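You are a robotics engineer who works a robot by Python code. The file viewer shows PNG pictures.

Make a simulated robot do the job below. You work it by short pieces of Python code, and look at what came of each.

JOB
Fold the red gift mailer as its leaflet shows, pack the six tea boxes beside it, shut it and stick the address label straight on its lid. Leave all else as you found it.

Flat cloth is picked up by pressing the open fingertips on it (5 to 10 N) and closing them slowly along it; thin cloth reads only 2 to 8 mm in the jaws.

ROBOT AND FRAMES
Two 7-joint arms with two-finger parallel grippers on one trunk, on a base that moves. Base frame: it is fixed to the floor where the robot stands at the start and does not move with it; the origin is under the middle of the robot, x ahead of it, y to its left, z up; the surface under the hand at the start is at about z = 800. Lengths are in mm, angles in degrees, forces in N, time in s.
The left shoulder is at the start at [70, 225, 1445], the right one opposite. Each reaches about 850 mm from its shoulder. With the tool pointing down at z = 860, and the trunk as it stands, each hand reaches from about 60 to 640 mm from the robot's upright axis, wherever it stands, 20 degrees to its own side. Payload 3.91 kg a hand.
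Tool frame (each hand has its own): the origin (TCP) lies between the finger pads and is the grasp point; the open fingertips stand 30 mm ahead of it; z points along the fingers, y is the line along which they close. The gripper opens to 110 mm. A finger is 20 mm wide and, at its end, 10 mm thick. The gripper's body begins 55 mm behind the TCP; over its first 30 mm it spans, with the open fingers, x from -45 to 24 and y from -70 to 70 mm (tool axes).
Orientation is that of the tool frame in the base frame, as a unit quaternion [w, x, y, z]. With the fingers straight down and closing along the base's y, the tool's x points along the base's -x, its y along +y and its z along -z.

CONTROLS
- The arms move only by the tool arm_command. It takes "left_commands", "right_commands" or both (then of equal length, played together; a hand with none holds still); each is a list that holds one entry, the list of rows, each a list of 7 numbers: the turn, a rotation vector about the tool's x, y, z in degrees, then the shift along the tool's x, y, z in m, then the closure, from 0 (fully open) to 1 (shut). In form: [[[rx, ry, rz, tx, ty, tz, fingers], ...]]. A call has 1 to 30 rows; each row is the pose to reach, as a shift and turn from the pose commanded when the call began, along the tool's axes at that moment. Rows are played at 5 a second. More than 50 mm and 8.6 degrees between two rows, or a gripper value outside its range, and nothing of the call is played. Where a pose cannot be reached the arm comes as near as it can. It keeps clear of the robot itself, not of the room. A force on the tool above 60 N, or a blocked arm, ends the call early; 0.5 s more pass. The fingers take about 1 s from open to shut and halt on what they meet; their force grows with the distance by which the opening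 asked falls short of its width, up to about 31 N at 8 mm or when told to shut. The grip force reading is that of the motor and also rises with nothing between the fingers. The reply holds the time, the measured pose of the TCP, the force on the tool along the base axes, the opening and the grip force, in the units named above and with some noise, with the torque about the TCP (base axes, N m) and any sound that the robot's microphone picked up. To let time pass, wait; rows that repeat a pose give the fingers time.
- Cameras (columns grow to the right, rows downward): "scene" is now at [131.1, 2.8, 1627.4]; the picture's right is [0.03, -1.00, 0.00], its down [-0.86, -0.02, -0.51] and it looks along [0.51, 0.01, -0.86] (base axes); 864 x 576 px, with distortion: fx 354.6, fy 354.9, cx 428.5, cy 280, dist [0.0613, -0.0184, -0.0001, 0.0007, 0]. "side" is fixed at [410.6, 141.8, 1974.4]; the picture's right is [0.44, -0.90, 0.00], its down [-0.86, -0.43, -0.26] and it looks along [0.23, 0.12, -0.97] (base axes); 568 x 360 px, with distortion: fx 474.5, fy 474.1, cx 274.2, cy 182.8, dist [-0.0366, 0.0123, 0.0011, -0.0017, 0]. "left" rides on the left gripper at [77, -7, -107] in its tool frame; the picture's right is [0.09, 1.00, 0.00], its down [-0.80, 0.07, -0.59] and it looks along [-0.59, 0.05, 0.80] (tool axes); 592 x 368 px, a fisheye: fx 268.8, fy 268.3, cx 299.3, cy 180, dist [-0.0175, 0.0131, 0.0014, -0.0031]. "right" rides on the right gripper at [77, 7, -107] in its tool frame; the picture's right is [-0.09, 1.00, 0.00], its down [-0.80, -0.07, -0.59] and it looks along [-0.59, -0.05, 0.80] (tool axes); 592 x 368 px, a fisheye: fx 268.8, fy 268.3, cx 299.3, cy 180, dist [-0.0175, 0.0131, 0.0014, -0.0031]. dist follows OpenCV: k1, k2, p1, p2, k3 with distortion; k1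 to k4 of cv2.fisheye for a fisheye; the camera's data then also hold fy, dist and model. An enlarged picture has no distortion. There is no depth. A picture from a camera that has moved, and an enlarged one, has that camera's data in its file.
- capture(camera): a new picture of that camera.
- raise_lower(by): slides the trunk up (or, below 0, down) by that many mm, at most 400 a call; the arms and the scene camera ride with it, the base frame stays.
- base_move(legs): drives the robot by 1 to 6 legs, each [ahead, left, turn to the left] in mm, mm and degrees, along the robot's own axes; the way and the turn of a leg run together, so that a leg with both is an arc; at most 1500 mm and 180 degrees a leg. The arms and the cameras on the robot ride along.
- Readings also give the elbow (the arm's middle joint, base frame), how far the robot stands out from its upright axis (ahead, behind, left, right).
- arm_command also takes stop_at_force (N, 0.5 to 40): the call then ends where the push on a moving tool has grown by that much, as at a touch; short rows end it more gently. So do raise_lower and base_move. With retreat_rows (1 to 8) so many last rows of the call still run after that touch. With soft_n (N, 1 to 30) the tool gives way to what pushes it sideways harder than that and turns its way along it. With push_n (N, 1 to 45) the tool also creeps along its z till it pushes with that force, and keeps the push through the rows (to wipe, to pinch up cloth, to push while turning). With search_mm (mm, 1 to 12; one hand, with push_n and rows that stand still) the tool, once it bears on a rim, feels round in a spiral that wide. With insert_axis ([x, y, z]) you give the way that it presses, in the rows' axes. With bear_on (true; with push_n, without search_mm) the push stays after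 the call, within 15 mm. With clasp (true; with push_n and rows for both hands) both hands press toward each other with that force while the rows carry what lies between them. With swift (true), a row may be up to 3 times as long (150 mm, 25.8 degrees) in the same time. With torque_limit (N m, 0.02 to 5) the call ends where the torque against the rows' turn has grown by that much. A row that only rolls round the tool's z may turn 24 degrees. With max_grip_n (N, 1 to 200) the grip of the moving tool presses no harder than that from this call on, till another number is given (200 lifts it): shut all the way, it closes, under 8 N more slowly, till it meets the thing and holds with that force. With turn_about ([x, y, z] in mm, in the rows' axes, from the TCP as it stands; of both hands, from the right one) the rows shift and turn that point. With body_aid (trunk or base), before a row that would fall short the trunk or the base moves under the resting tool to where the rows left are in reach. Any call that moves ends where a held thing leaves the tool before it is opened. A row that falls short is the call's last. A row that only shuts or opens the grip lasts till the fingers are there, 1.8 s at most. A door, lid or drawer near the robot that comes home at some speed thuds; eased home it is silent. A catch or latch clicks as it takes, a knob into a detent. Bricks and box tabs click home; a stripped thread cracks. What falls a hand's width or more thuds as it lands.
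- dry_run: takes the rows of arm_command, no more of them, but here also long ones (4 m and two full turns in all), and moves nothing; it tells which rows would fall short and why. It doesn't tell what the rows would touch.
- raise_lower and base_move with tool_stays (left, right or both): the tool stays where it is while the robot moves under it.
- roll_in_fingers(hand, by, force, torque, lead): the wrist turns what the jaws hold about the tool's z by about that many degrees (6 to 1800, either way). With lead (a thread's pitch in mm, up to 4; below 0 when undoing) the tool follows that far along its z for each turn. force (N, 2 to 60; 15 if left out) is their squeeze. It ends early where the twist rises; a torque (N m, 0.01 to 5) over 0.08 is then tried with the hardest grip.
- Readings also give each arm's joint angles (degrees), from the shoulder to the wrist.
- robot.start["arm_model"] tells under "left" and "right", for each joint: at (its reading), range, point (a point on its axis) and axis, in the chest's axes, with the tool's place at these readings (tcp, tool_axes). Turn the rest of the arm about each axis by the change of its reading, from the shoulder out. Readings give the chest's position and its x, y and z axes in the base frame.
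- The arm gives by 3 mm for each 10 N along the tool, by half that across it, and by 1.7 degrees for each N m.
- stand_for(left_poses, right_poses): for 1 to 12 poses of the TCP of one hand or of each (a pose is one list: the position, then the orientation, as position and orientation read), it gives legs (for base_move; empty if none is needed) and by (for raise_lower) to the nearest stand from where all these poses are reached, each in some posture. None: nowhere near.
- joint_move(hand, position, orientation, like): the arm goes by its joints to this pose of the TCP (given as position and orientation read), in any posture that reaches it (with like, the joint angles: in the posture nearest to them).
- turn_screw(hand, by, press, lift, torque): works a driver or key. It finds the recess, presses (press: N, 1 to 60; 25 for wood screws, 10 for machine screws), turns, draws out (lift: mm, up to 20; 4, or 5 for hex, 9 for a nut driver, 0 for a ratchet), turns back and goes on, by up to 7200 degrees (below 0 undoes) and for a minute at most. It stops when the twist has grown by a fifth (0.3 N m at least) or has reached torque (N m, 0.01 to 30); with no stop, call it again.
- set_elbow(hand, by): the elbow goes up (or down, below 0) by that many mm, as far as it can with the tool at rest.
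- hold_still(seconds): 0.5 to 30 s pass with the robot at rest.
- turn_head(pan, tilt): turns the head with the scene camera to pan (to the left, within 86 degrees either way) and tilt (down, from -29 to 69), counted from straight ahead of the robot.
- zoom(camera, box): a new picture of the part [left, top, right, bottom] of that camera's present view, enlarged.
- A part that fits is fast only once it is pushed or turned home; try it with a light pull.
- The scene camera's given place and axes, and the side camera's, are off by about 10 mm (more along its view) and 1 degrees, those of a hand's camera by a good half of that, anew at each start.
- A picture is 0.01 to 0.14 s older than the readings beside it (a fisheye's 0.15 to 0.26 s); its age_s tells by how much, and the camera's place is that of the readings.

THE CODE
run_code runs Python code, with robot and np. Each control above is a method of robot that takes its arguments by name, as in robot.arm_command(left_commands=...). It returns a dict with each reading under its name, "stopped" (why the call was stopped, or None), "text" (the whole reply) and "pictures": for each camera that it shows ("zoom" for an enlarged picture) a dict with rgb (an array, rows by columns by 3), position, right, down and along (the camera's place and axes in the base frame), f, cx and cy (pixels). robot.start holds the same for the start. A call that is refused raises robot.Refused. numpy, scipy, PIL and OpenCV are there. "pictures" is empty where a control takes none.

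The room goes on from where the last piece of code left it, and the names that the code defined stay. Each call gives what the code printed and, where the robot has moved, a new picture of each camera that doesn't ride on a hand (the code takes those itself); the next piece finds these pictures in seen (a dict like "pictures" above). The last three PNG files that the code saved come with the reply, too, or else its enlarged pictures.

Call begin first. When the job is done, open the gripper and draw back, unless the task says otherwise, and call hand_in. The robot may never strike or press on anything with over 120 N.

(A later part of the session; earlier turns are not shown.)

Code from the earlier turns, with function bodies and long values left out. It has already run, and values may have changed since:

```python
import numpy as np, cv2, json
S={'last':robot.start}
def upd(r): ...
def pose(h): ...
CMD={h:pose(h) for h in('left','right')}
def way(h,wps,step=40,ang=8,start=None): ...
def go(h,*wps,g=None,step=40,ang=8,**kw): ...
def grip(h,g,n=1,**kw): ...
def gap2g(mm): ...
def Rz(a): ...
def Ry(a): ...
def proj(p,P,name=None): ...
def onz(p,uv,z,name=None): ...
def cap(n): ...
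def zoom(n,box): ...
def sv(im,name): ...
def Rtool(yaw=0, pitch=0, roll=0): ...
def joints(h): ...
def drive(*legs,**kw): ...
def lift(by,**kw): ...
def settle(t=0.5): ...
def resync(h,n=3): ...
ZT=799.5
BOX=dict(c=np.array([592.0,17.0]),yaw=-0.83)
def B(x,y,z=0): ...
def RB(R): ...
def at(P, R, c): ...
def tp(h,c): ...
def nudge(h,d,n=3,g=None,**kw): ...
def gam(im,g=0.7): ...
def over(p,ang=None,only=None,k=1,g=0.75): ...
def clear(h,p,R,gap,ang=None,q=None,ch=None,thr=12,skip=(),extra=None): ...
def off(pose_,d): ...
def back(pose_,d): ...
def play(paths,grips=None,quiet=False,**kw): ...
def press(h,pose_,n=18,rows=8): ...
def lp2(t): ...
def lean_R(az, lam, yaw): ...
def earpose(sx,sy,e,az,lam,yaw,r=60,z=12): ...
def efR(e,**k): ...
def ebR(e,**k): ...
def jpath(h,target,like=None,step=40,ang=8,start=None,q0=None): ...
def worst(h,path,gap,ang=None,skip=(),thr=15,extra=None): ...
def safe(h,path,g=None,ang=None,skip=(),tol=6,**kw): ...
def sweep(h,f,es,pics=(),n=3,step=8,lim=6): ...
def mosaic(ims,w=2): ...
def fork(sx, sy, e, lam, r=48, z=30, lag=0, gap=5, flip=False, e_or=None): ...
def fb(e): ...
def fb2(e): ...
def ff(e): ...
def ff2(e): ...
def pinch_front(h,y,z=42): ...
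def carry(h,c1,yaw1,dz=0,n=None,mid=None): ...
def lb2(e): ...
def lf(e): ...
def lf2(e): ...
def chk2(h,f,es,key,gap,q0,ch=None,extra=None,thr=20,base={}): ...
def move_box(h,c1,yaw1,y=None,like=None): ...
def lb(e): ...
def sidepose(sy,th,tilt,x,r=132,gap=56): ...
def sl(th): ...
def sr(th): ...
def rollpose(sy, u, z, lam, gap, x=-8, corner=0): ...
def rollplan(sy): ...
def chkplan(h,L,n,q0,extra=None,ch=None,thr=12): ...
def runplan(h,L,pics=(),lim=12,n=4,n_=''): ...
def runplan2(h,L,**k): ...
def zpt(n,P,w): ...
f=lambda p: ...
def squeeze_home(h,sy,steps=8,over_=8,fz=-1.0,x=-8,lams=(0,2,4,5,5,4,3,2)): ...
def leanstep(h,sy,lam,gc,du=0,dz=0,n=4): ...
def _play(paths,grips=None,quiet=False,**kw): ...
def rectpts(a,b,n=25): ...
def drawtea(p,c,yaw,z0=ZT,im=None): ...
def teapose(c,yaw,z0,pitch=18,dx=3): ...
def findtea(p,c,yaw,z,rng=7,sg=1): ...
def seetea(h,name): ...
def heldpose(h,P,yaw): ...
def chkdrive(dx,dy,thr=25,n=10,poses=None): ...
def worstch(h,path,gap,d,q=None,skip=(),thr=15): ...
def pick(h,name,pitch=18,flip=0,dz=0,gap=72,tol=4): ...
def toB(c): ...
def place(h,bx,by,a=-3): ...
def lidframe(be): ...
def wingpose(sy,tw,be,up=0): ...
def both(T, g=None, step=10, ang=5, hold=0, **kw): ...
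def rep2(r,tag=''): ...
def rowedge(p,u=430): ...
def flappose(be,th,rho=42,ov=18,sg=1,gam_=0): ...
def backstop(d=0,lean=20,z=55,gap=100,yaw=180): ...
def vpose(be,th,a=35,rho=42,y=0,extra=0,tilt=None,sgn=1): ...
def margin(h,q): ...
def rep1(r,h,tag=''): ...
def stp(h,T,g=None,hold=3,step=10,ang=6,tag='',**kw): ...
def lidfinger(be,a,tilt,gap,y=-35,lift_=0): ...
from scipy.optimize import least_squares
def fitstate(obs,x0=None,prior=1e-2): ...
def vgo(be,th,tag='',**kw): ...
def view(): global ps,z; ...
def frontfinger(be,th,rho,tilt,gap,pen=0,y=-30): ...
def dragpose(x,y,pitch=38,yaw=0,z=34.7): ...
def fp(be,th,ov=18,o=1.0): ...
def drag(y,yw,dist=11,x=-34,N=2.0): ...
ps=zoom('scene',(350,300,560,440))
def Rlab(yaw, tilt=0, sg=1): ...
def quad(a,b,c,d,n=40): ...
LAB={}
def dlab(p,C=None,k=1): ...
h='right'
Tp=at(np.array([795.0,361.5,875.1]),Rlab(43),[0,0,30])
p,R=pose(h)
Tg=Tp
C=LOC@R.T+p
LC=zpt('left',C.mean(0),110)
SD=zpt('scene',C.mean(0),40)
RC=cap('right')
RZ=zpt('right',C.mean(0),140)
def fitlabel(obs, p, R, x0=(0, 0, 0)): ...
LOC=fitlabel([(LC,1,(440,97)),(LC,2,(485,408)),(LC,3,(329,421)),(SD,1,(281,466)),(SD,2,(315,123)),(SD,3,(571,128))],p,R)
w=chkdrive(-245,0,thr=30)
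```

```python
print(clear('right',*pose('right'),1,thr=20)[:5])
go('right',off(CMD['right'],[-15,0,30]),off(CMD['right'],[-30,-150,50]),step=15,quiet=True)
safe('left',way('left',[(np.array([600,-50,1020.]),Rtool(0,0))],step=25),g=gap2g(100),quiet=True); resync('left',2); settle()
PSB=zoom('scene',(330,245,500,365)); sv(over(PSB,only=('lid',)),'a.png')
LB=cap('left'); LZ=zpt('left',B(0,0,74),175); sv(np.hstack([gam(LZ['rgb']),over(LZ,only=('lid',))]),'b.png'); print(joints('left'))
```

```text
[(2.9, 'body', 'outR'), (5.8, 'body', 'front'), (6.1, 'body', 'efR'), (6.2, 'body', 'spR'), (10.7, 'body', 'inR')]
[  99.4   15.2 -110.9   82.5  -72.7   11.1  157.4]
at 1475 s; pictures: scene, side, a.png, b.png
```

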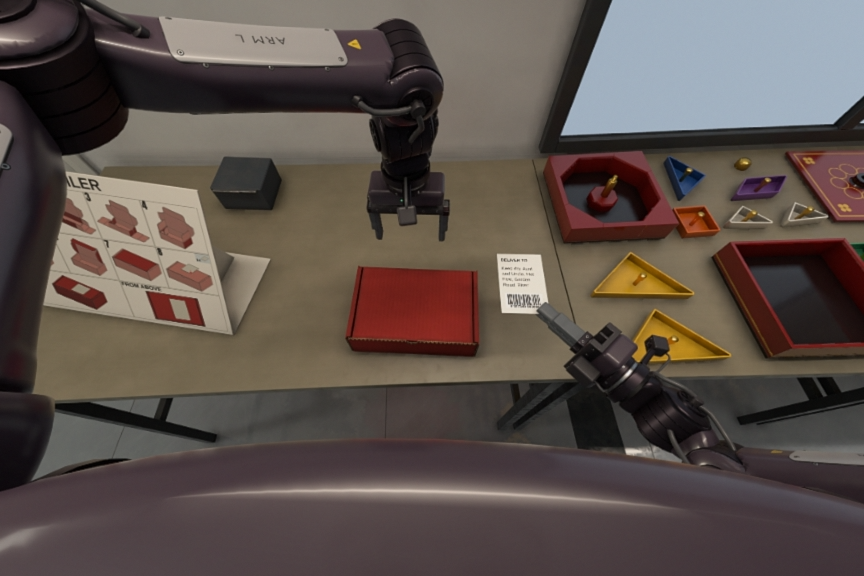

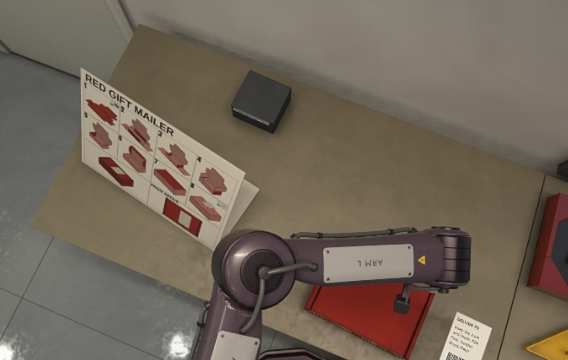

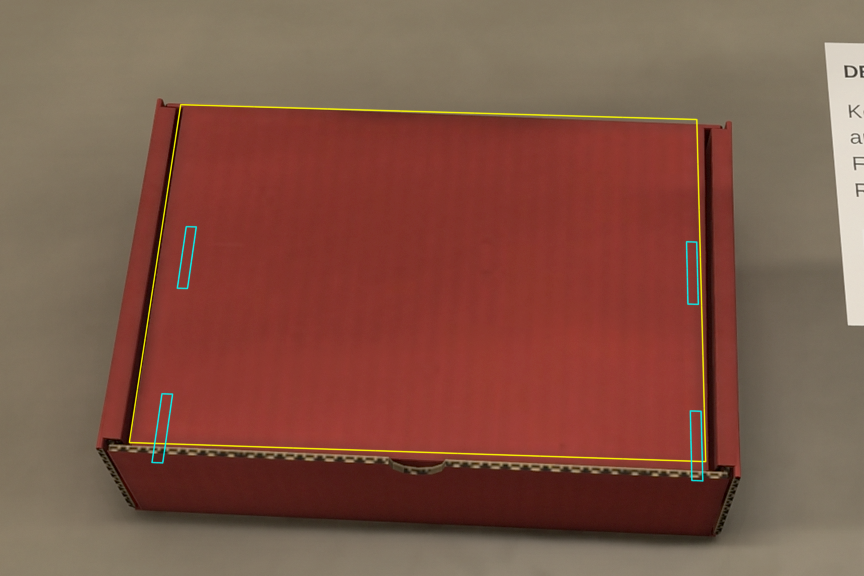

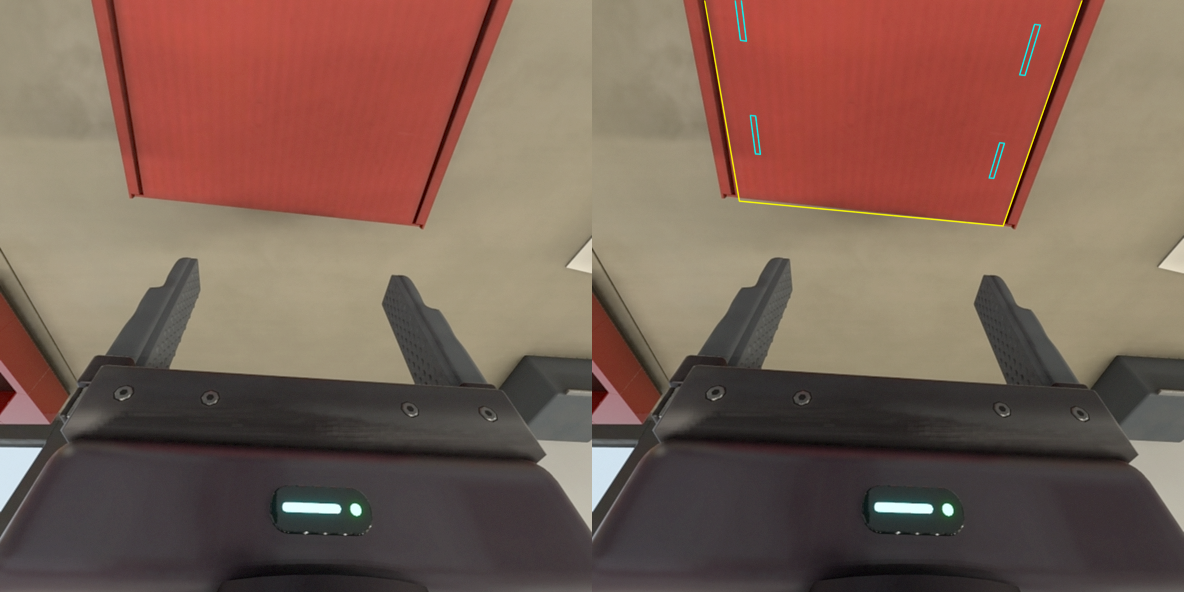

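```python
ZL=ZT+73.3
Q=np.array([onz(PSB,uv,ZL)[0] for uv in((180,106),(705,126),(708,470),(131,444))]); print(Q)
Q2=np.array([onz(LZ,uv,ZL)[0] for uv in((414,225),(143,197),(106,0),(489,0))]); print(Q2)
def ang_(a,b): d=b-a; return np.degrees(np.arctan2(d[1],d[0]))
yaws=[ang_(Q[3],Q[0]),ang_(Q[2],Q[1]),ang_(Q[1],Q[0])-90,ang_(Q[2],Q[3])-90]; yaws2=[ang_(Q2[3],Q2[0]),ang_(Q2[2],Q2[1]),ang_(Q2[1],Q2[0])-90]
print(np.round(yaws,2),np.round(yaws2,2),Q.mean(0),BOX)
```

```text
[[ 608.2   55.9  872.8]
 [ 604.1 -172.7  872.8]
 [ 447.7 -168.8  872.8]
 [ 452.    55.9  872.8]]
[[ 608.4   58.7  872.8]
 [ 604.8 -171.7  872.8]
 [ 488.2 -171.7  872.8]
 [ 468.    56.3  872.8]]
[ 0.  -1.4 -1.  -1.1] [ 1.  -0.  -0.9] [528.  -57.4 872.8] {'c': array([528.7, -56. ]), 'yaw': -0.4}
at 1475 s; pictures: none, as the robot has not moved
```

```python
BOX['c']=np.array([528.2,-57.2]); BOX['yaw']=-0.9
Ef=(LOC[2]+LOC[3])/2; ex=Ef-(LOC[0]+LOC[1])/2; ex/=np.linalg.norm(ex); ey=LOC[2]-LOC[3]; ey/=np.linalg.norm(ey); RL=np.array([ex,ey,np.cross(ex,ey)]).T
ADJ=np.zeros(3)
def labpose(dz,phi=8.5):
    Rw=Rz(BOX['yaw']+ADJ[2])@Ry(phi); return at(B(57+ADJ[0],ADJ[1],73.3+dz),Rw@RL.T,Ef)
print(clear('right',*labpose(0),1,thr=8)[:6])
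safe('left',way('left',[(B(50,0,225),Rtool(-1,0))],step=25),g=gap2g(100),quiet=True)
pa=way('right',[off(labpose(70),[-25,-20,0]),labpose(40),labpose(10)],step=15,ang=5); print(worst('right',pa,1,thr=12))
safe('right',pa,quiet=True,tol=4); resync('right',3); go('right',labpose(10),quiet=True); settle(); settle()
def lview():
    global LZ,SD,RZ,C
    p,R=pose('right'); C=LOC@R.T+p
    tgt=np.array([B(x,y,73.3) for x,y in((-57,-38),(-57,38),(57,38),(57,-38))])
    LZ=zpt('left',B(10,0,78),130); SD=zoom('scene',(330,245,500,365)); RZ=zpt('right',B(25,-10,76),120)
    sv(np.hstack([dlab(LZ,C),gam(RZ['rgb'])]),'a.png'); sv(dlab(SD,C),'b.png'); print([np.r_[toB(c[:2]),c[2]-ZT].round(1) for c in C])
lview(); print(joints('right'))
```

```text
[(3.1, 'fing+', 'lid'), (3.5, 'fing+', 'flap'), (4.7, 'fing+', 'front'), (4.7, 'tip+', 'lid')]
([], np.float64(0.2996613502962846))
[array([-57.3, -37.3,  98.4]), array([-57.3,  38.7,  98.5]), array([55.5, 38.7, 81.9]), array([ 55.5, -37.3,  81.7])]
[  35.    37.8 -116.3   97.8   58.9   -2.9  -41.7]
at 1483 s; pictures: scene, side, a.png, b.png
```

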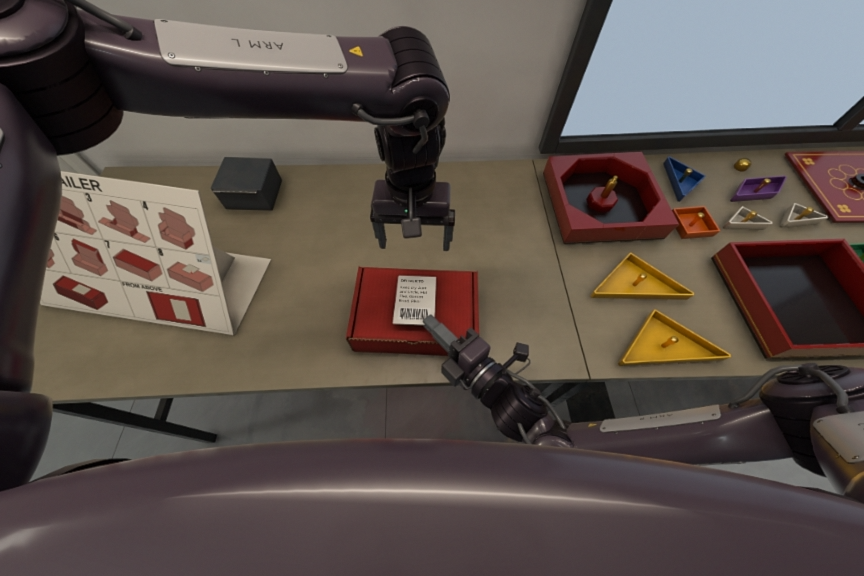

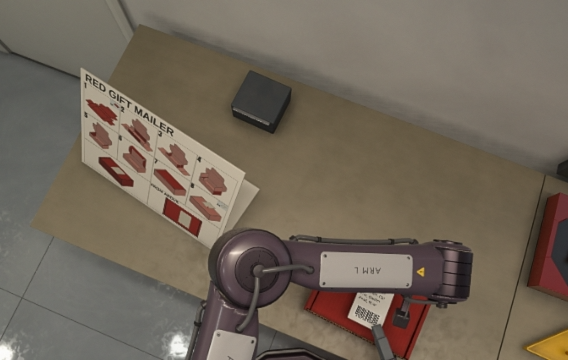

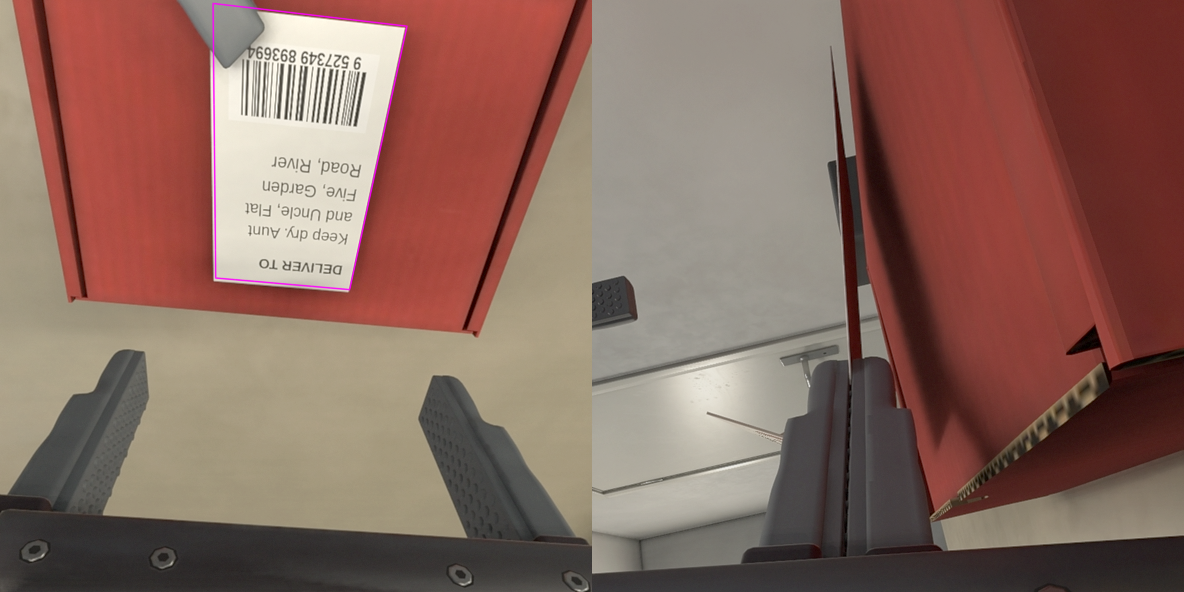

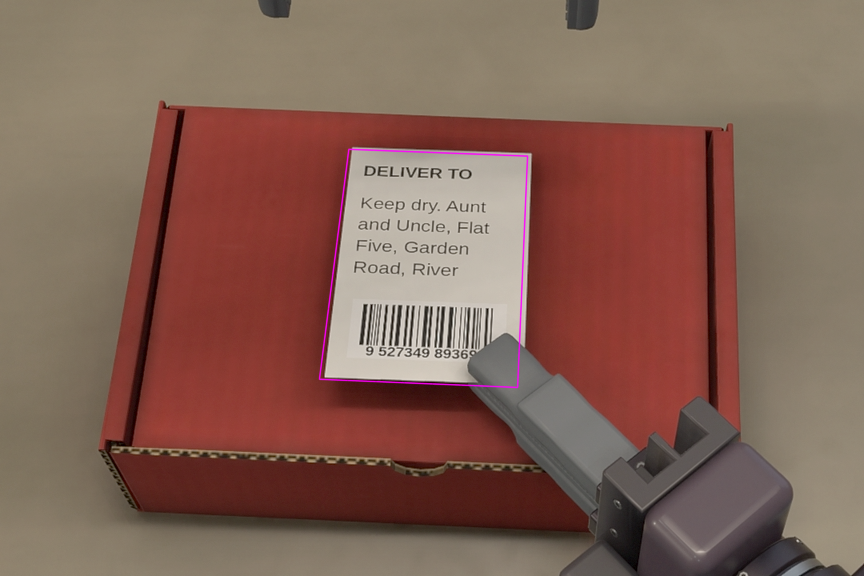

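```python
zf,zn=C[2][2],C[1][2]
def rel(pic,BLu,BRu,FLu,lidL,lidR,zf,zn):
    bl,br,fl=onz(pic,BLu,zf)[0],onz(pic,BRu,zf)[0],onz(pic,FLu,zn)[0]; a,b=onz(pic,lidL,ZL)[0],onz(pic,lidR,ZL)[0]
    ly=ang_(b,a)-90; m=(a+b)/2; d=Rz(-ly)@((bl+br)/2-m)
    print('lid yaw %.2f  label far edge %.2f long edge %.2f  far mid rel. back edge'%(ly,ang_(br,bl)-90,ang_(fl,bl)),d[:2],'w %.1f l %.1f'%(np.linalg.norm(bl-br),np.linalg.norm(bl-fl)))
rel(LZ,(349,292),(214,281),(405,28),(463,331),(86,300),zf,zn)
rel(SD,(352,148),(532,153),(324,377),(183,107),(707,128),zf,zn)
```

```text
lid yaw -0.88  label far edge -0.64 long edge -0.57  far mid rel. back edge [-21.5  -0. ] w 76.8 l 114.9
lid yaw -1.13  label far edge -0.28 long edge -0.71  far mid rel. back edge [-21.8  -0.8] w 76.5 l 113.7
at 1483 s; pictures: none, as the robot has not moved
```

```python
ADJ[:]=[0,0.3,-0.4]
r=stp(h,labpose(6),step=3,tag=6)
for dz in(5,4,3,2,1,0,-1):
    r=stp(h,labpose(dz),step=3,tag=dz,hold=4); p,R=pose(h); Cc=LOC@R.T+p; print('     far z',(Cc[2:,2]-ZT).round(1))
    if r['stopped'] or r[h+'_mean force'][2]>0.6: break
settle(); lview()
```

```text
6 F[0.2 0.1 0.2] M[0.02, 0.02, -0.01] gap 0.0 err[-1.4  0.   1.3] 
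5 F[ 0.  -0.2  0.4] M[-0.02, 0.03, -0.01] gap 0.0 err[-1.4  0.3  0.1] 
     far z [78.2 78.3]
4 F[-0.1 -0.2 -0. ] M[0.0, 0.0, 0.0] gap 0.0 err[-1.7 -0.1 -0.4] 
     far z [76.7 76.8]
3 F[-0.2  0.2  0.4] M[0.0, 0.0, 0.0] gap 0.0 err[-1.4  0.4 -0.4] 
     far z [75.7 75.8]
2 F[-0.1  0.   0.5] M[0.02, -0.16, 0.02] gap 0.0 err[-1.5  0.7  0.2] 
     far z [75.  74.8]
1 F[-0.5 -0.2  2. ] M[0.01, -0.26, -0.03] gap 0.0 err[-2.3  1.1 -0.2] 
     far z [74.1 74.1]
[array([-58.3, -35.7,  90.9]), array([-57.7,  40.3,  91. ]), array([55. , 39.4, 74.1]), array([ 54.4, -36.6,  74.1])]
at 1490 s; pictures: scene, side, a.png, b.png
```

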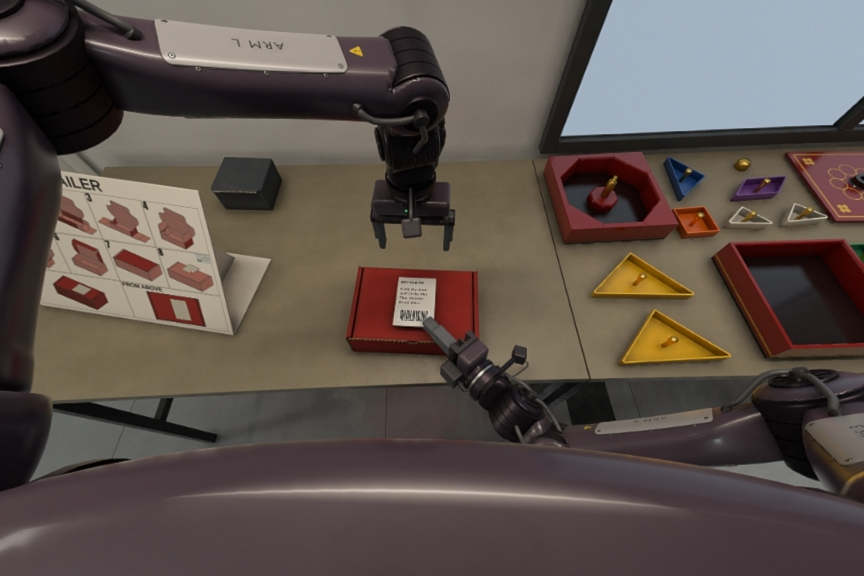

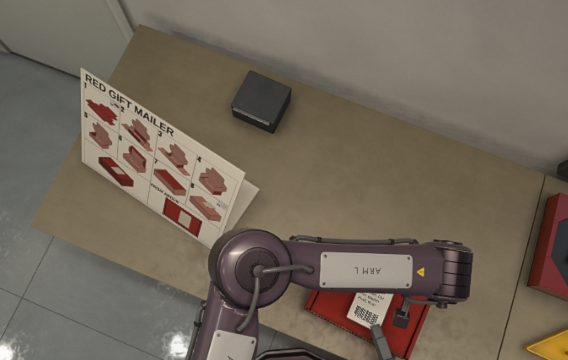

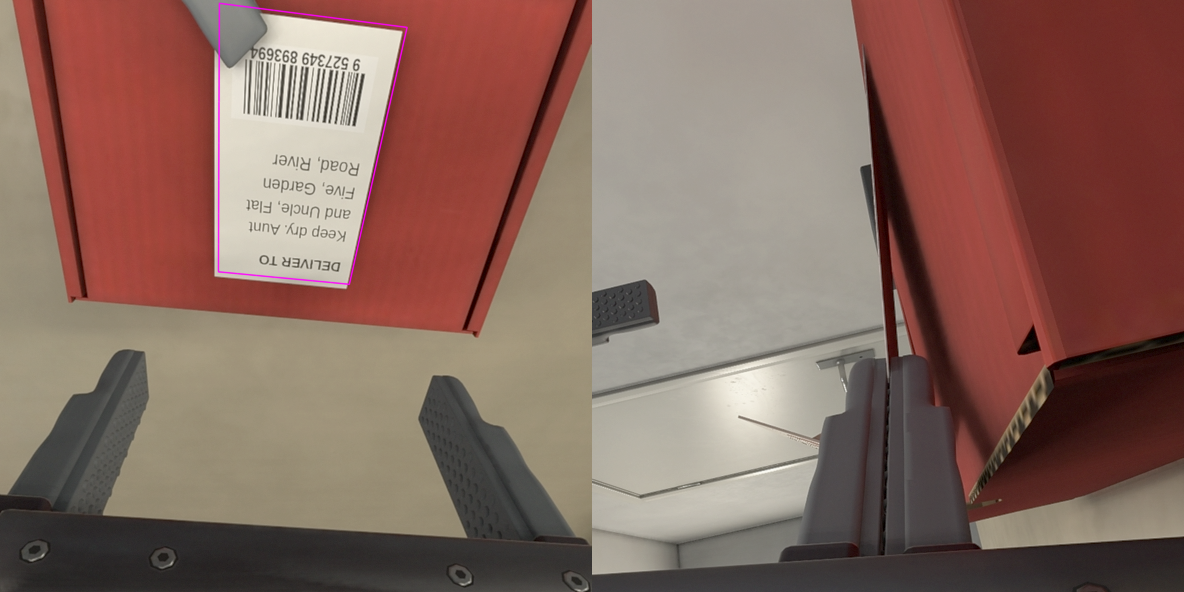

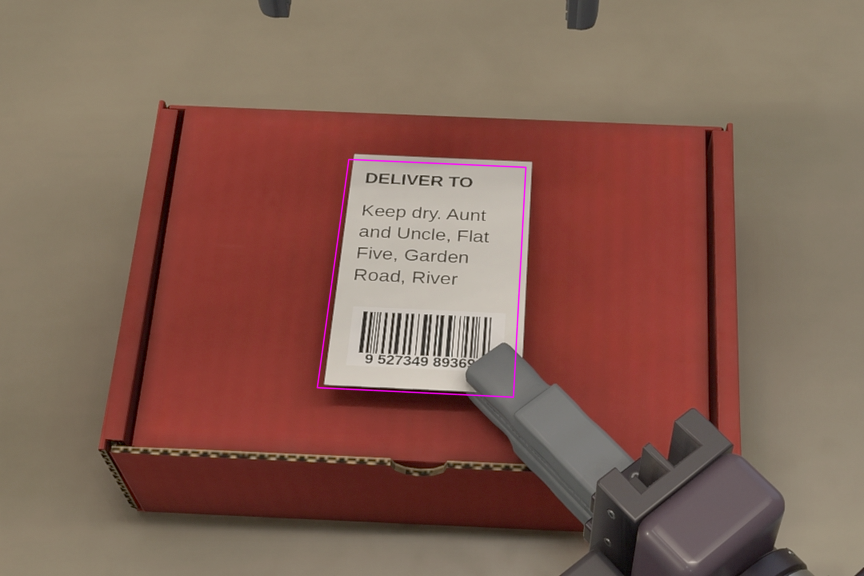

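```python
rel(LZ,(346,289),(214,276),(403,31),(463,331),(86,300),ZT+75,ZT+91.5)
rel(SD,(355,154),(533,162),(324,385),(183,107),(707,128),ZT+75,ZT+91.5)
def lpress(x,y,z,pitch=10): return at(B(x,y,z),RB(Rtool(0,pitch)),[10,0,30])
safe('left',way('left',[lpress(48,0,120),lpress(48,0,84)],step=15),g=gap2g(36),quiet=True,tol=3); resync('left',3); go('left',lpress(48,0,82),quiet=True)
for i in range(12):
    F=nudge('left',[0,0,-1.0],n=3); print(i,F,(tp('left',[10,0,30])[2]-ZT).round(1),'R',S['last']['right_ft_force'])
    if F[2]>3.5: break
settle(); LZ=zpt('left',B(30,0,78),130); RZ=zpt('right',B(25,-10,76),120); sv(np.hstack([gam(LZ['rgb']),gam(RZ['rgb'])]),'a.png')
```

```text
lid yaw -0.89  label far edge -1.60 long edge -1.38  far mid rel. back edge [-21.2  -0.8] w 76.9 l 115.4
lid yaw -1.14  label far edge -1.42 long edge -1.35  far mid rel. back edge [-21.5  -1.4] w 76.4 l 115.2
0 [-0.3 -0.4  0.2] 82.0 R [-0.4, 0.2, 2.1]
1 [ 0.5 -0.1  0. ] 80.3 R [0.3, -0.5, 2.0]
2 [-0.2  0.4  0.2] 79.5 R [-0.8, 0.2, 2.7]
3 [ 0.1  0.3 -0.4] 77.5 R [0.4, -0.2, 2.1]
4 [-0.1  0.1 -0. ] 77.1 R [-0.1, 0.1, 1.3]
5 [0.  0.2 1.9] 78.3 R [-0.4, 0.5, 2.0]
6 [-0.3 -0.2  3.9] 78.2 R [0.7, 0.4, 2.0]
at 1500 s; pictures: scene, side, a.png
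```

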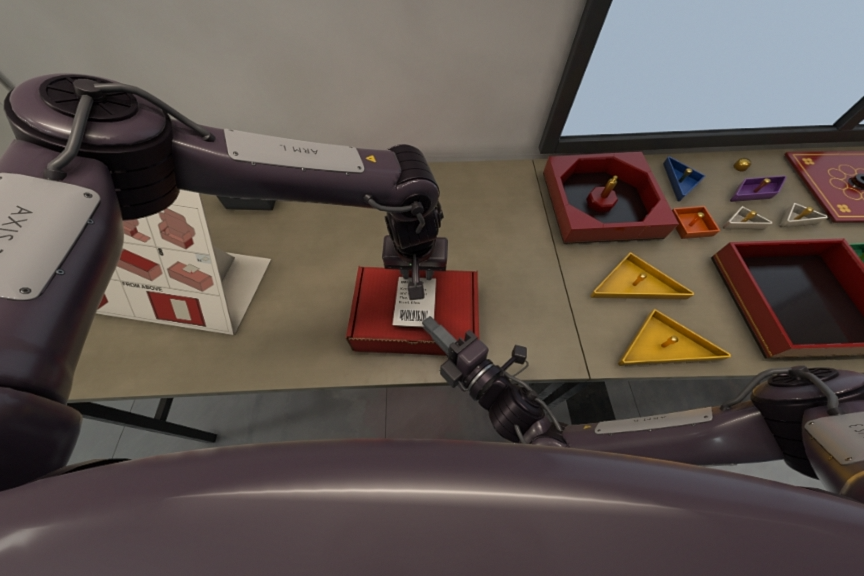

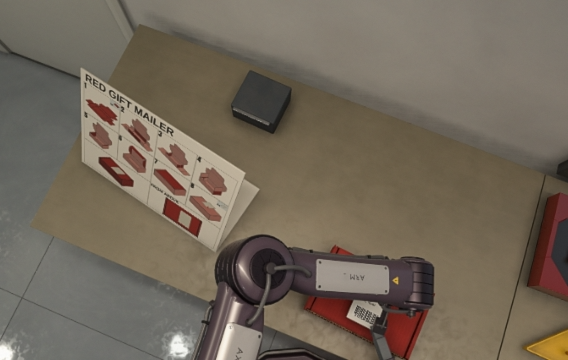

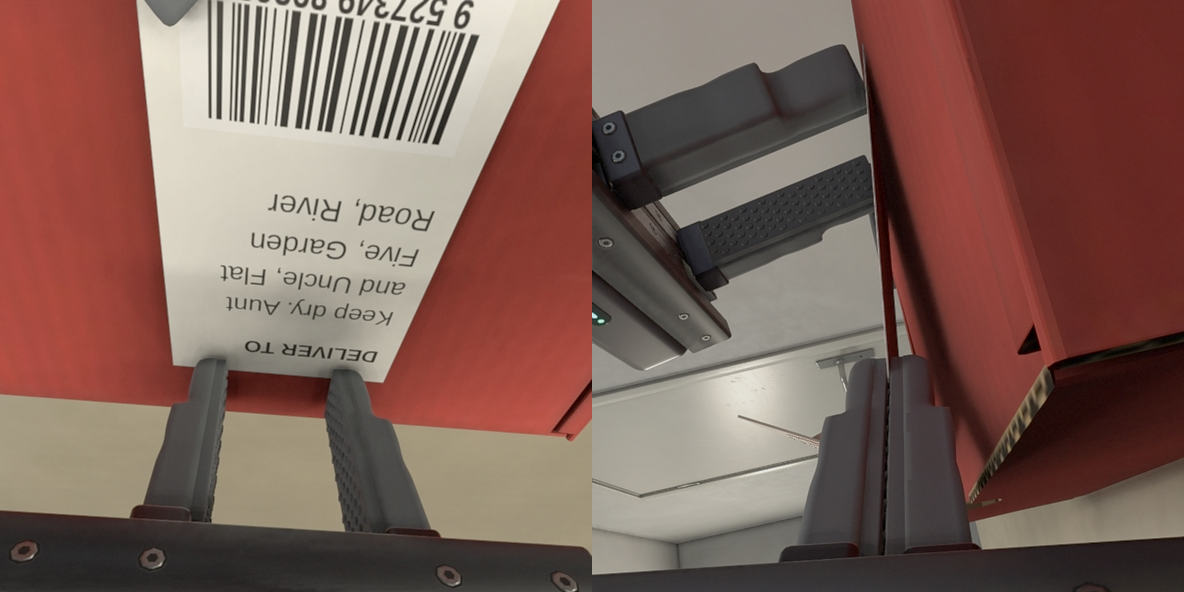

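```python
print(nudge('left',[0,0,-0.8],n=3))
r=stp(h,off(CMD[h],[0,0,1.5]),g=gap2g(6),hold=7,tag='open')
P=CMD[h]
r=stp(h,back(P,12),step=3,tag='out1'); 
r=stp(h,back(P,30),step=4,tag='out2'); print('left',r['left_mean force'])
r=stp(h,off(back(P,55),[0,0,25]),step=10,tag='away'); settle()
LZ=zpt('left',B(15,0,78),150); RZ=zpt('right',B(10,-10,76),100); sv(np.hstack([gam(LZ['rgb']),gam(RZ['rgb'])]),'a.png')
SD=zoom('scene',(330,245,500,365)); sv(gam(SD['rgb']),'b.png')
```

```text
[-0.7  0.1  6.4]
open F[0.1 0.  0.2] M[-0.03, 0.01, 0.01] gap 6.1 err[-1.3  1.5  1. ] 
out1 F[-0.2 -0.1 -0.4] M[0.0, 0.01, -0.02] gap 6.1 err[-2.1 -0.  -0.8] 
out2 F[-0.   0.2 -0.3] M[0.01, -0.02, 0.02] gap 6.1 err[-1.8  1.   0.4] 
left [-0.63, 0.59, 5.73]
away F[-0.  -0.5  0. ] M[0.01, 0.02, -0.02] gap 6.1 err[-1.  -0.7  1.4]
at 1508 s; pictures: scene, side, a.png, b.png
```

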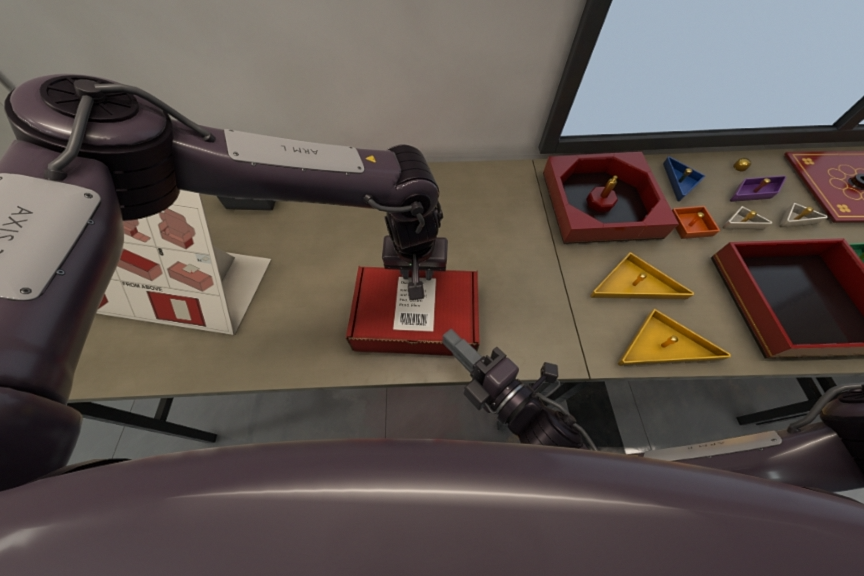

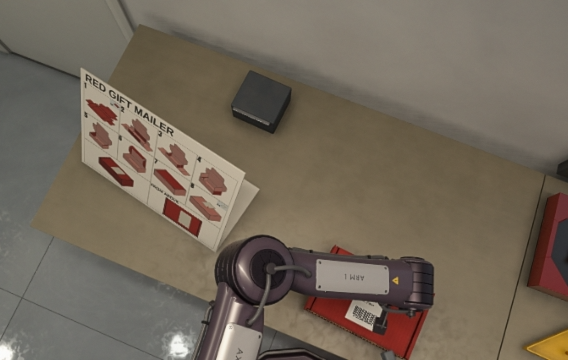

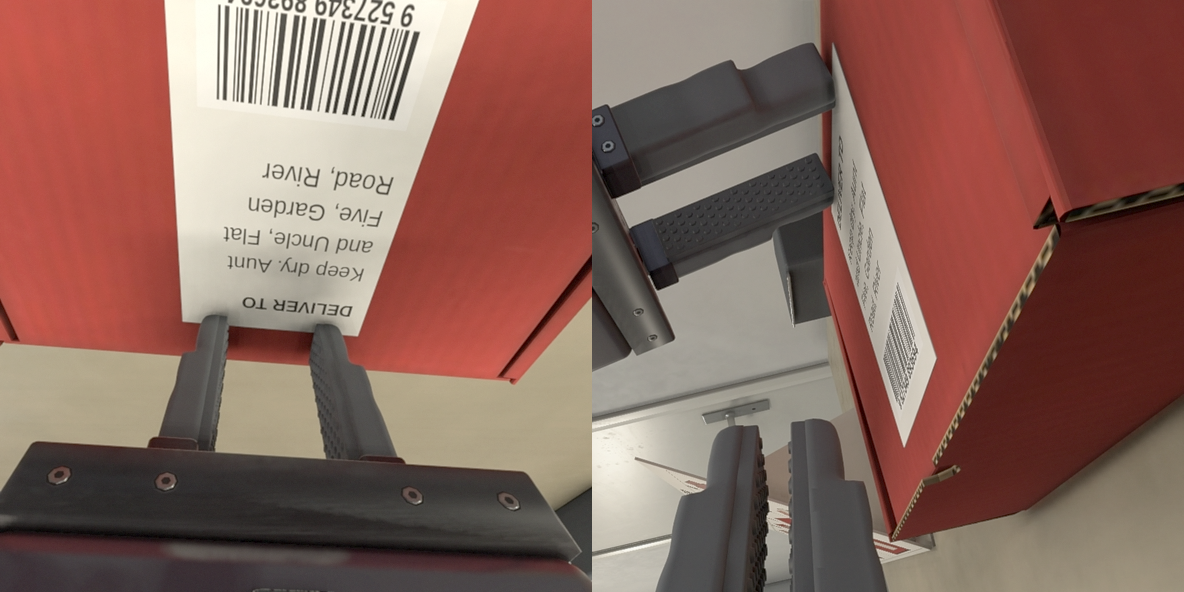

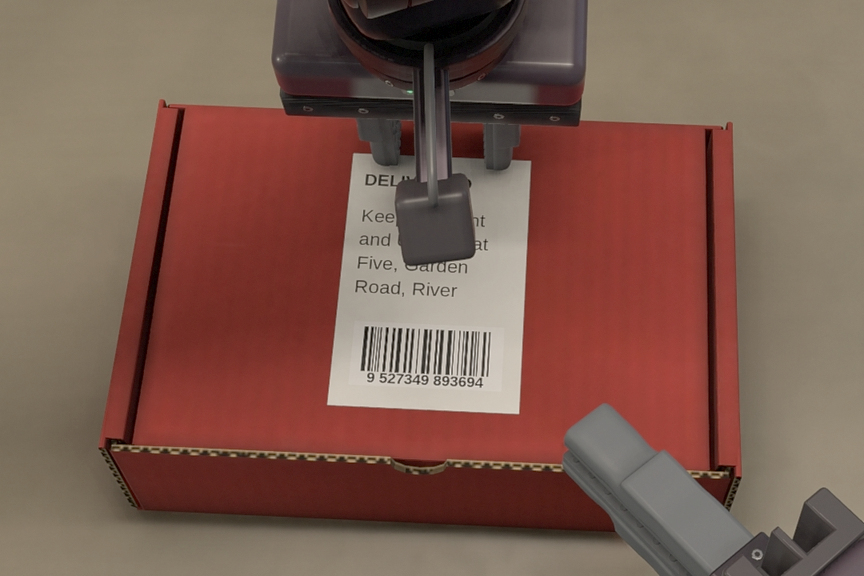

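```python
safe('right',way('right',[off(CMD['right'],[-10,-60,70])],step=20),quiet=True)
def dab(x,y,N=12,pitch=0,z0=80):
    h='left'; T=at(B(x,y,z0),RB(Rtool(0,pitch)),[0,0,30])
    go(h,off(CMD[h],[0,0,10]),off(T,[0,0,4]),T,step=12,quiet=True)
    F=nudge(h,[0,0,-2],n=3)
    for i in range(12):
        F=nudge(h,[0,0,-(2.0 if F[2]<1 else min(2.0,max(0.6,(N-F[2])/3)))],n=3)
        if F[2]>N-1.5: break
    r=play({h:[CMD[h]]*7},quiet=True); print((x,y),r['left_mean force'],(tp(h,[0,0,30])[2]-ZT).round(1))
for x in(44,22,0,-22,-44): dab(x,0)
```

```text
(44, 0) [-2.22, 1.49, 10.93] 75.5
(22, 0) [-2.23, 1.67, 11.12] 75.9
(0, 0) [-1.93, 1.83, 11.48] 74.4
(-22, 0) [-1.69, 1.52, 11.3] 73.3
(-44, 0) [-1.53, 1.8, 11.47] 73.6
at 1542 s; pictures: scene, side
```

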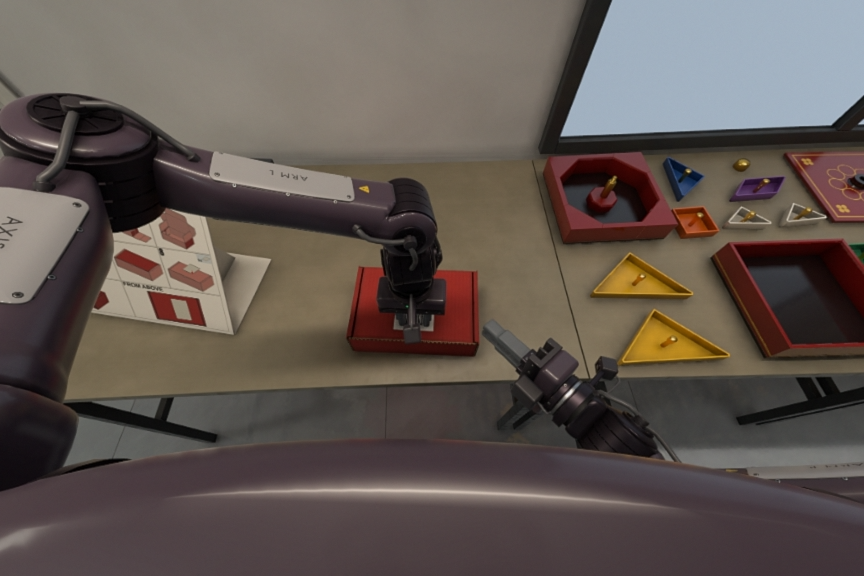

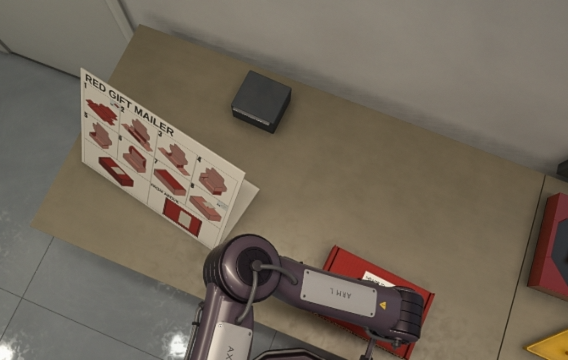

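```python
go('left',off(CMD['left'],[0,0,15]),step=8,quiet=True); grip('left',1.0,6,quiet=True)
for x,y in((-44,25),(-44,0),(-44,-25),(0,-25),(0,25),(44,25),(44,0),(44,-25),(0,0)): dab(x,y,N=13)
go('left',off(CMD['left'],[0,0,20]),step=8,quiet=True)
safe('left',way('left',[(B(75,0,215),Rtool(-1,0))],step=25),g=gap2g(100),quiet=True); settle(); settle()
LZ=zpt('left',B(10,0,75),140); SD=zoom('scene',(330,245,500,365)); sv(gam(LZ['rgb']),'a.png'); sv(gam(SD['rgb']),'b.png'); SD0=SD
```

```text
(-44, 25) [-2.02, 2.04, 14.4] 73.0
(-44, 0) [-1.4, 1.9, 11.22] 73.0
(-44, -25) [-1.99, 1.79, 11.59] 74.5
(0, -25) [-2.68, 1.68, 13.75] 74.8
(0, 25) [-2.95, 1.91, 13.66] 76.0
(44, 25) [-2.49, 1.74, 13.39] 76.6
(44, 0) [-1.65, 1.73, 11.7] 75.2
(44, -25) [-2.23, 1.76, 13.53] 76.4
(0, 0) [-2.19, 2.38, 13.66] 75.5
at 1612 s; pictures: scene, side, a.png, b.png
```

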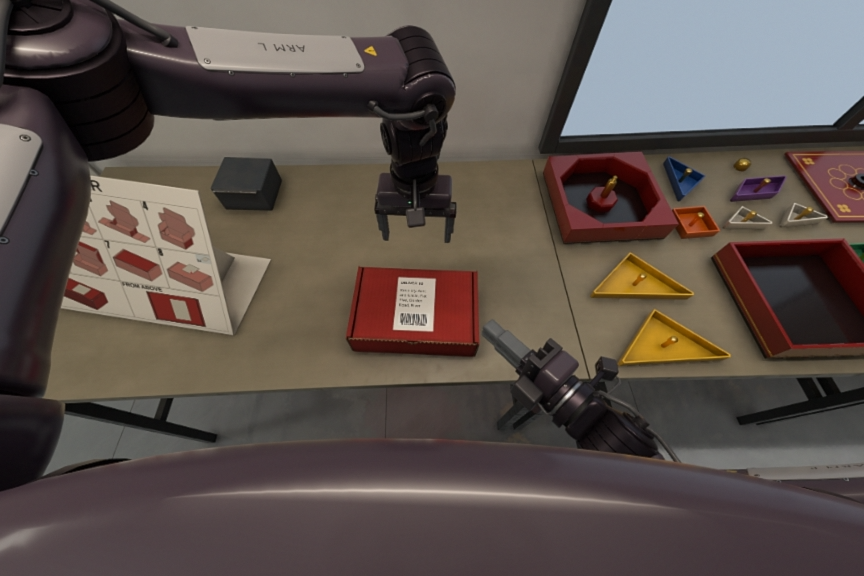

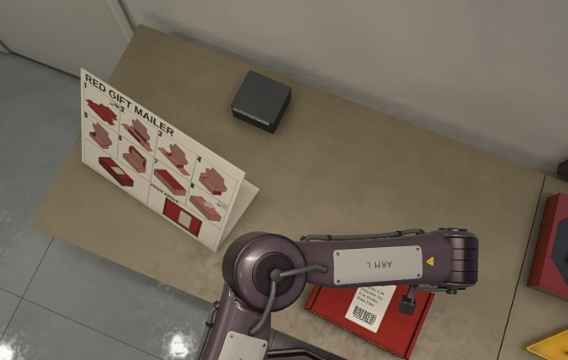

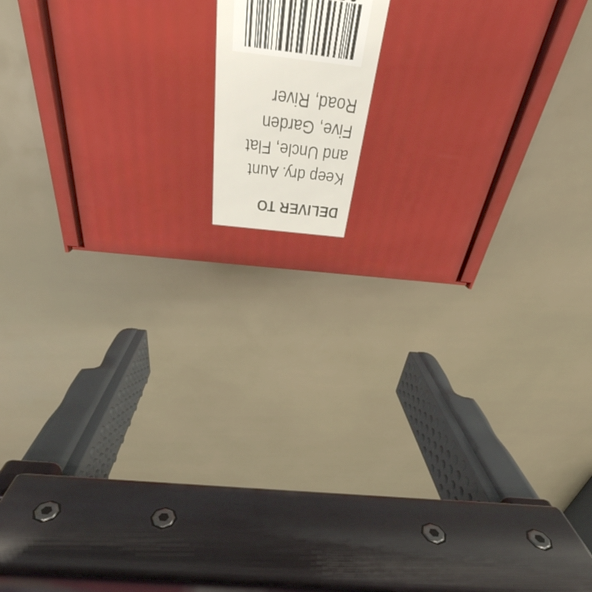

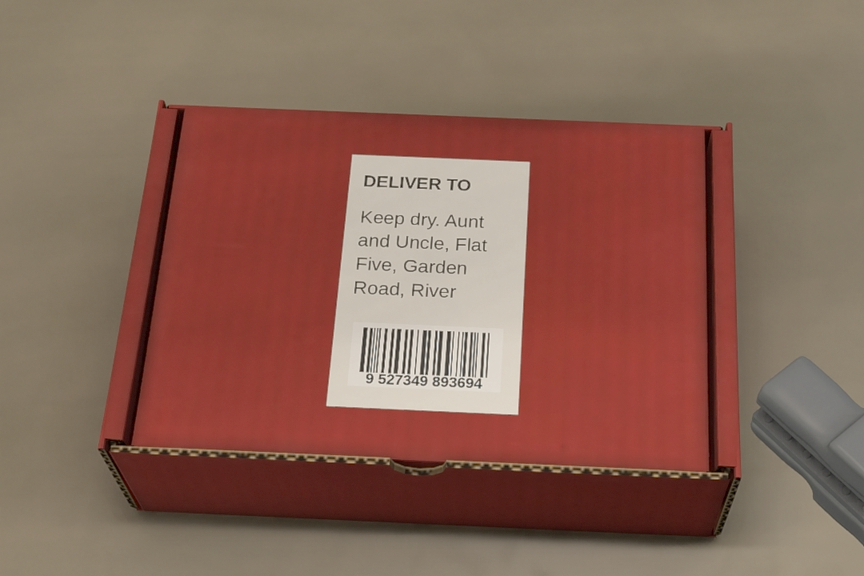

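```python
safe('left',way('left',[at(B(0,0,110),RB(Rtool(0,0)),[0,0,30])],step=25),g=1.0,quiet=True); settle(); settle()
dab(0,0,N=6)
for i in range(4): print(nudge('left',[0,1.5,0],n=3),pose('left')[0])
go('left',off(CMD['left'],[0,0,20]),step=6,quiet=True)
safe('left',way('left',[(B(60,120,215),Rtool(-15,0))],step=25),g=gap2g(100),quiet=True); settle(); settle()
SD=zoom('scene',(330,245,500,365)); sv(gam(SD['rgb']),'b.png')
def labcorners(p):
    g=cv2.cvtColor(p['rgb'],cv2.COLOR_RGB2GRAY); rgb=p['rgb'].astype(int)
    m=((rgb[...,1]>110)&(np.abs(rgb[...,0]-rgb[...,1])<30)).astype(np.uint8); roi=np.zeros_like(m); roi[140:430,290:560]=1; m*=roi
    cs,_=cv2.findContours(m,cv2.RETR_EXTERNAL,cv2.CHAIN_APPROX_NONE); c=max(cs,key=cv2.contourArea); q=cv2.approxPolyDP(cv2.convexHull(c),6,True).reshape(-1,2)
    red=((rgb[...,0]-rgb[...,1])>25).astype(np.uint8); cs,_=cv2.findContours(red,cv2.RETR_EXTERNAL,cv2.CHAIN_APPROX_NONE); c=max(cs,key=cv2.contourArea).reshape(-1,2)
    return q, (c[:,0].min(),c[:,0].max(),c[:,1].min())
for p_ in(SD0,SD): 
    q,b_=labcorners(p_); print(q.tolist(),b_)
```

```text
(0, 0) [-1.54, 1.0, 6.76] 74.9
[-0.8  0.1  6.2] [530.7 -58.3 904.4]
[-0.3 -3.2  5.5] [530.8 -57.9 904.4]
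[-0.9 -4.   6.9] [529.2 -55.9 904. ]
[-0.6 -3.6  5.6] [529.  -55.  904.9]
[[353, 155], [528, 162], [517, 413], [327, 405]] (np.int32(97), np.int32(741), np.int32(99))
[[352, 153], [527, 161], [515, 412], [325, 402]] (np.int32(95), np.int32(740), np.int32(98))
at 1628 s; pictures: scene, side, b.png
```

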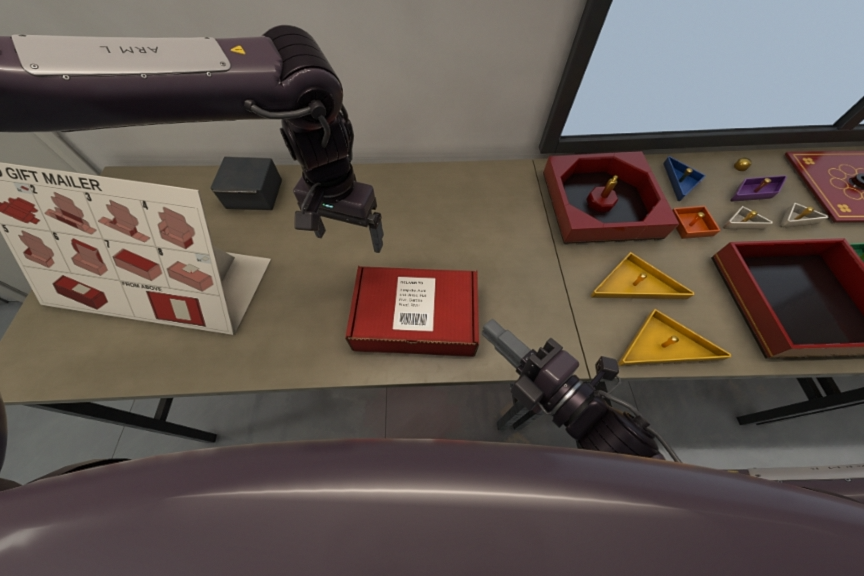

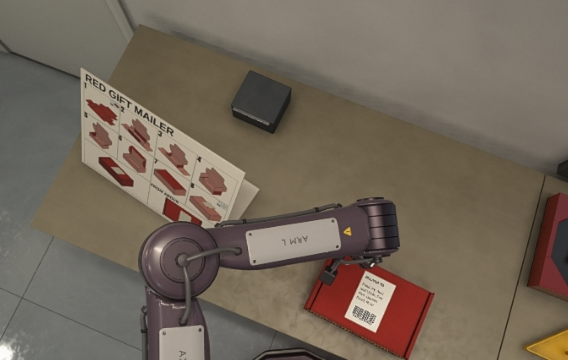

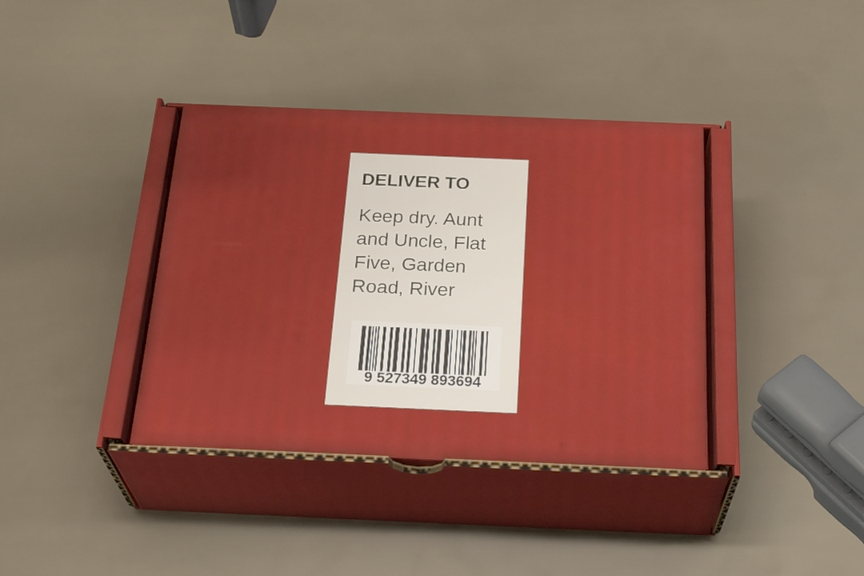

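```python
safe('right',way('right',[off(CMD['right'],[-20,-40,90])],step=20),g=0.0,quiet=True)
safe('left',way('left',[(np.array([470,120,1060.]),Rtool(-20,10))],step=25),g=0.0,quiet=True); settle()
w=chkdrive(-150,0,thr=30); print(w); assert not w
lift(90); drive([-150,0,0])
upd(robot.hold_still(seconds=20))
ps=cap('side'); s0=robot.start['pictures']['side']['rgb']
sv(np.vstack([s0,ps['rgb'],cv2.absdiff(s0,ps['rgb'])]),'a.png')
SD=zpt('scene',B(0,0,50),70); sv(gam(SD['rgb']),'b.png')
sd=zoom('side',(290,235,450,360)); sv(gam(sd['rgb']),'c.png')
print(S['last']['left_finger_gap'],S['last']['right_finger_gap'],pose('left')[0],pose('right')[0])
```

```text
Traceback (most recent call last):
  File "code182", line 1, in <module>
    safe('right',way('right',[off(CMD['right'],[-20,-40,90])],step=20),g=0.0,quiet=True)
    ~~~~^^^^^^^^^^^^^^^^^^^^^^^^^^^^^^^^^^^^^^^^^^^^^^^^^^^^^^^^^^^^^^^^^^^^^^^^^^^^^^^^
  File "code48", line 24, in safe
    if w or e>6: raise Exception('unsafe %s ik %.0f'%(w[:6],e))
                 ^^^^^^^^^^^^^^^^^^^^^^^^^^^^^^^^^^^^^^^^^^^^^^
Exception: unsafe [] ik 13
at 1628 s; pictures: none, as the robot has not moved
```

```python
lift(100); resync('left',2); resync('right',2)
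grip('right',0.0,6,quiet=True); grip('left',0.0,6,quiet=True); settle()
w=chkdrive(-230,0,thr=30); print(w); assert not w
drive([-230,0,0])
upd(robot.hold_still(seconds=20))
ps=cap('side'); s0=robot.start['pictures']['side']['rgb']
sv(np.vstack([s0,ps['rgb'],cv2.absdiff(s0,ps['rgb'])]),'a.png')
SD=zpt('scene',B(0,0,50),55); sv(gam(SD['rgb']),'b.png')
sd=zoom('side',(290,235,450,360)); sv(gam(sd['rgb']),'c.png')
print(S['last']['left_finger_gap'],S['last']['right_finger_gap'],pose('left')[0],pose('right')[0])
```

```text
t=1629.6 | L p=[591.1, 60.4, 1112.8] F=[-0.4, 0.2, -0.4] gap=99.6 gf=0.1 | R p=[409.1, -194.7, 1093.7] F=[0.7, 0.9, -1.0] gap=6.1 gf=0.1
[87.9, -99.1, 1422.2]
{}
t=1637.9 | L p=[354.6, 60.5, 1116.5] F=[-0.8, 0.3, -0.6] gap=109.7 gf=0.2 | R p=[172.1, -194.2, 1097.3] F=[-0.5, 0.6, -0.2] gap=109.9 gf=0.0
[-149.7, -100.8, -0.5]
109.7 109.9 [ 359.6   61.  1113.3] [ 175.1 -195.3 1095.1]
at 1658 s; pictures: scene, side, a.png, b.png, c.png
```

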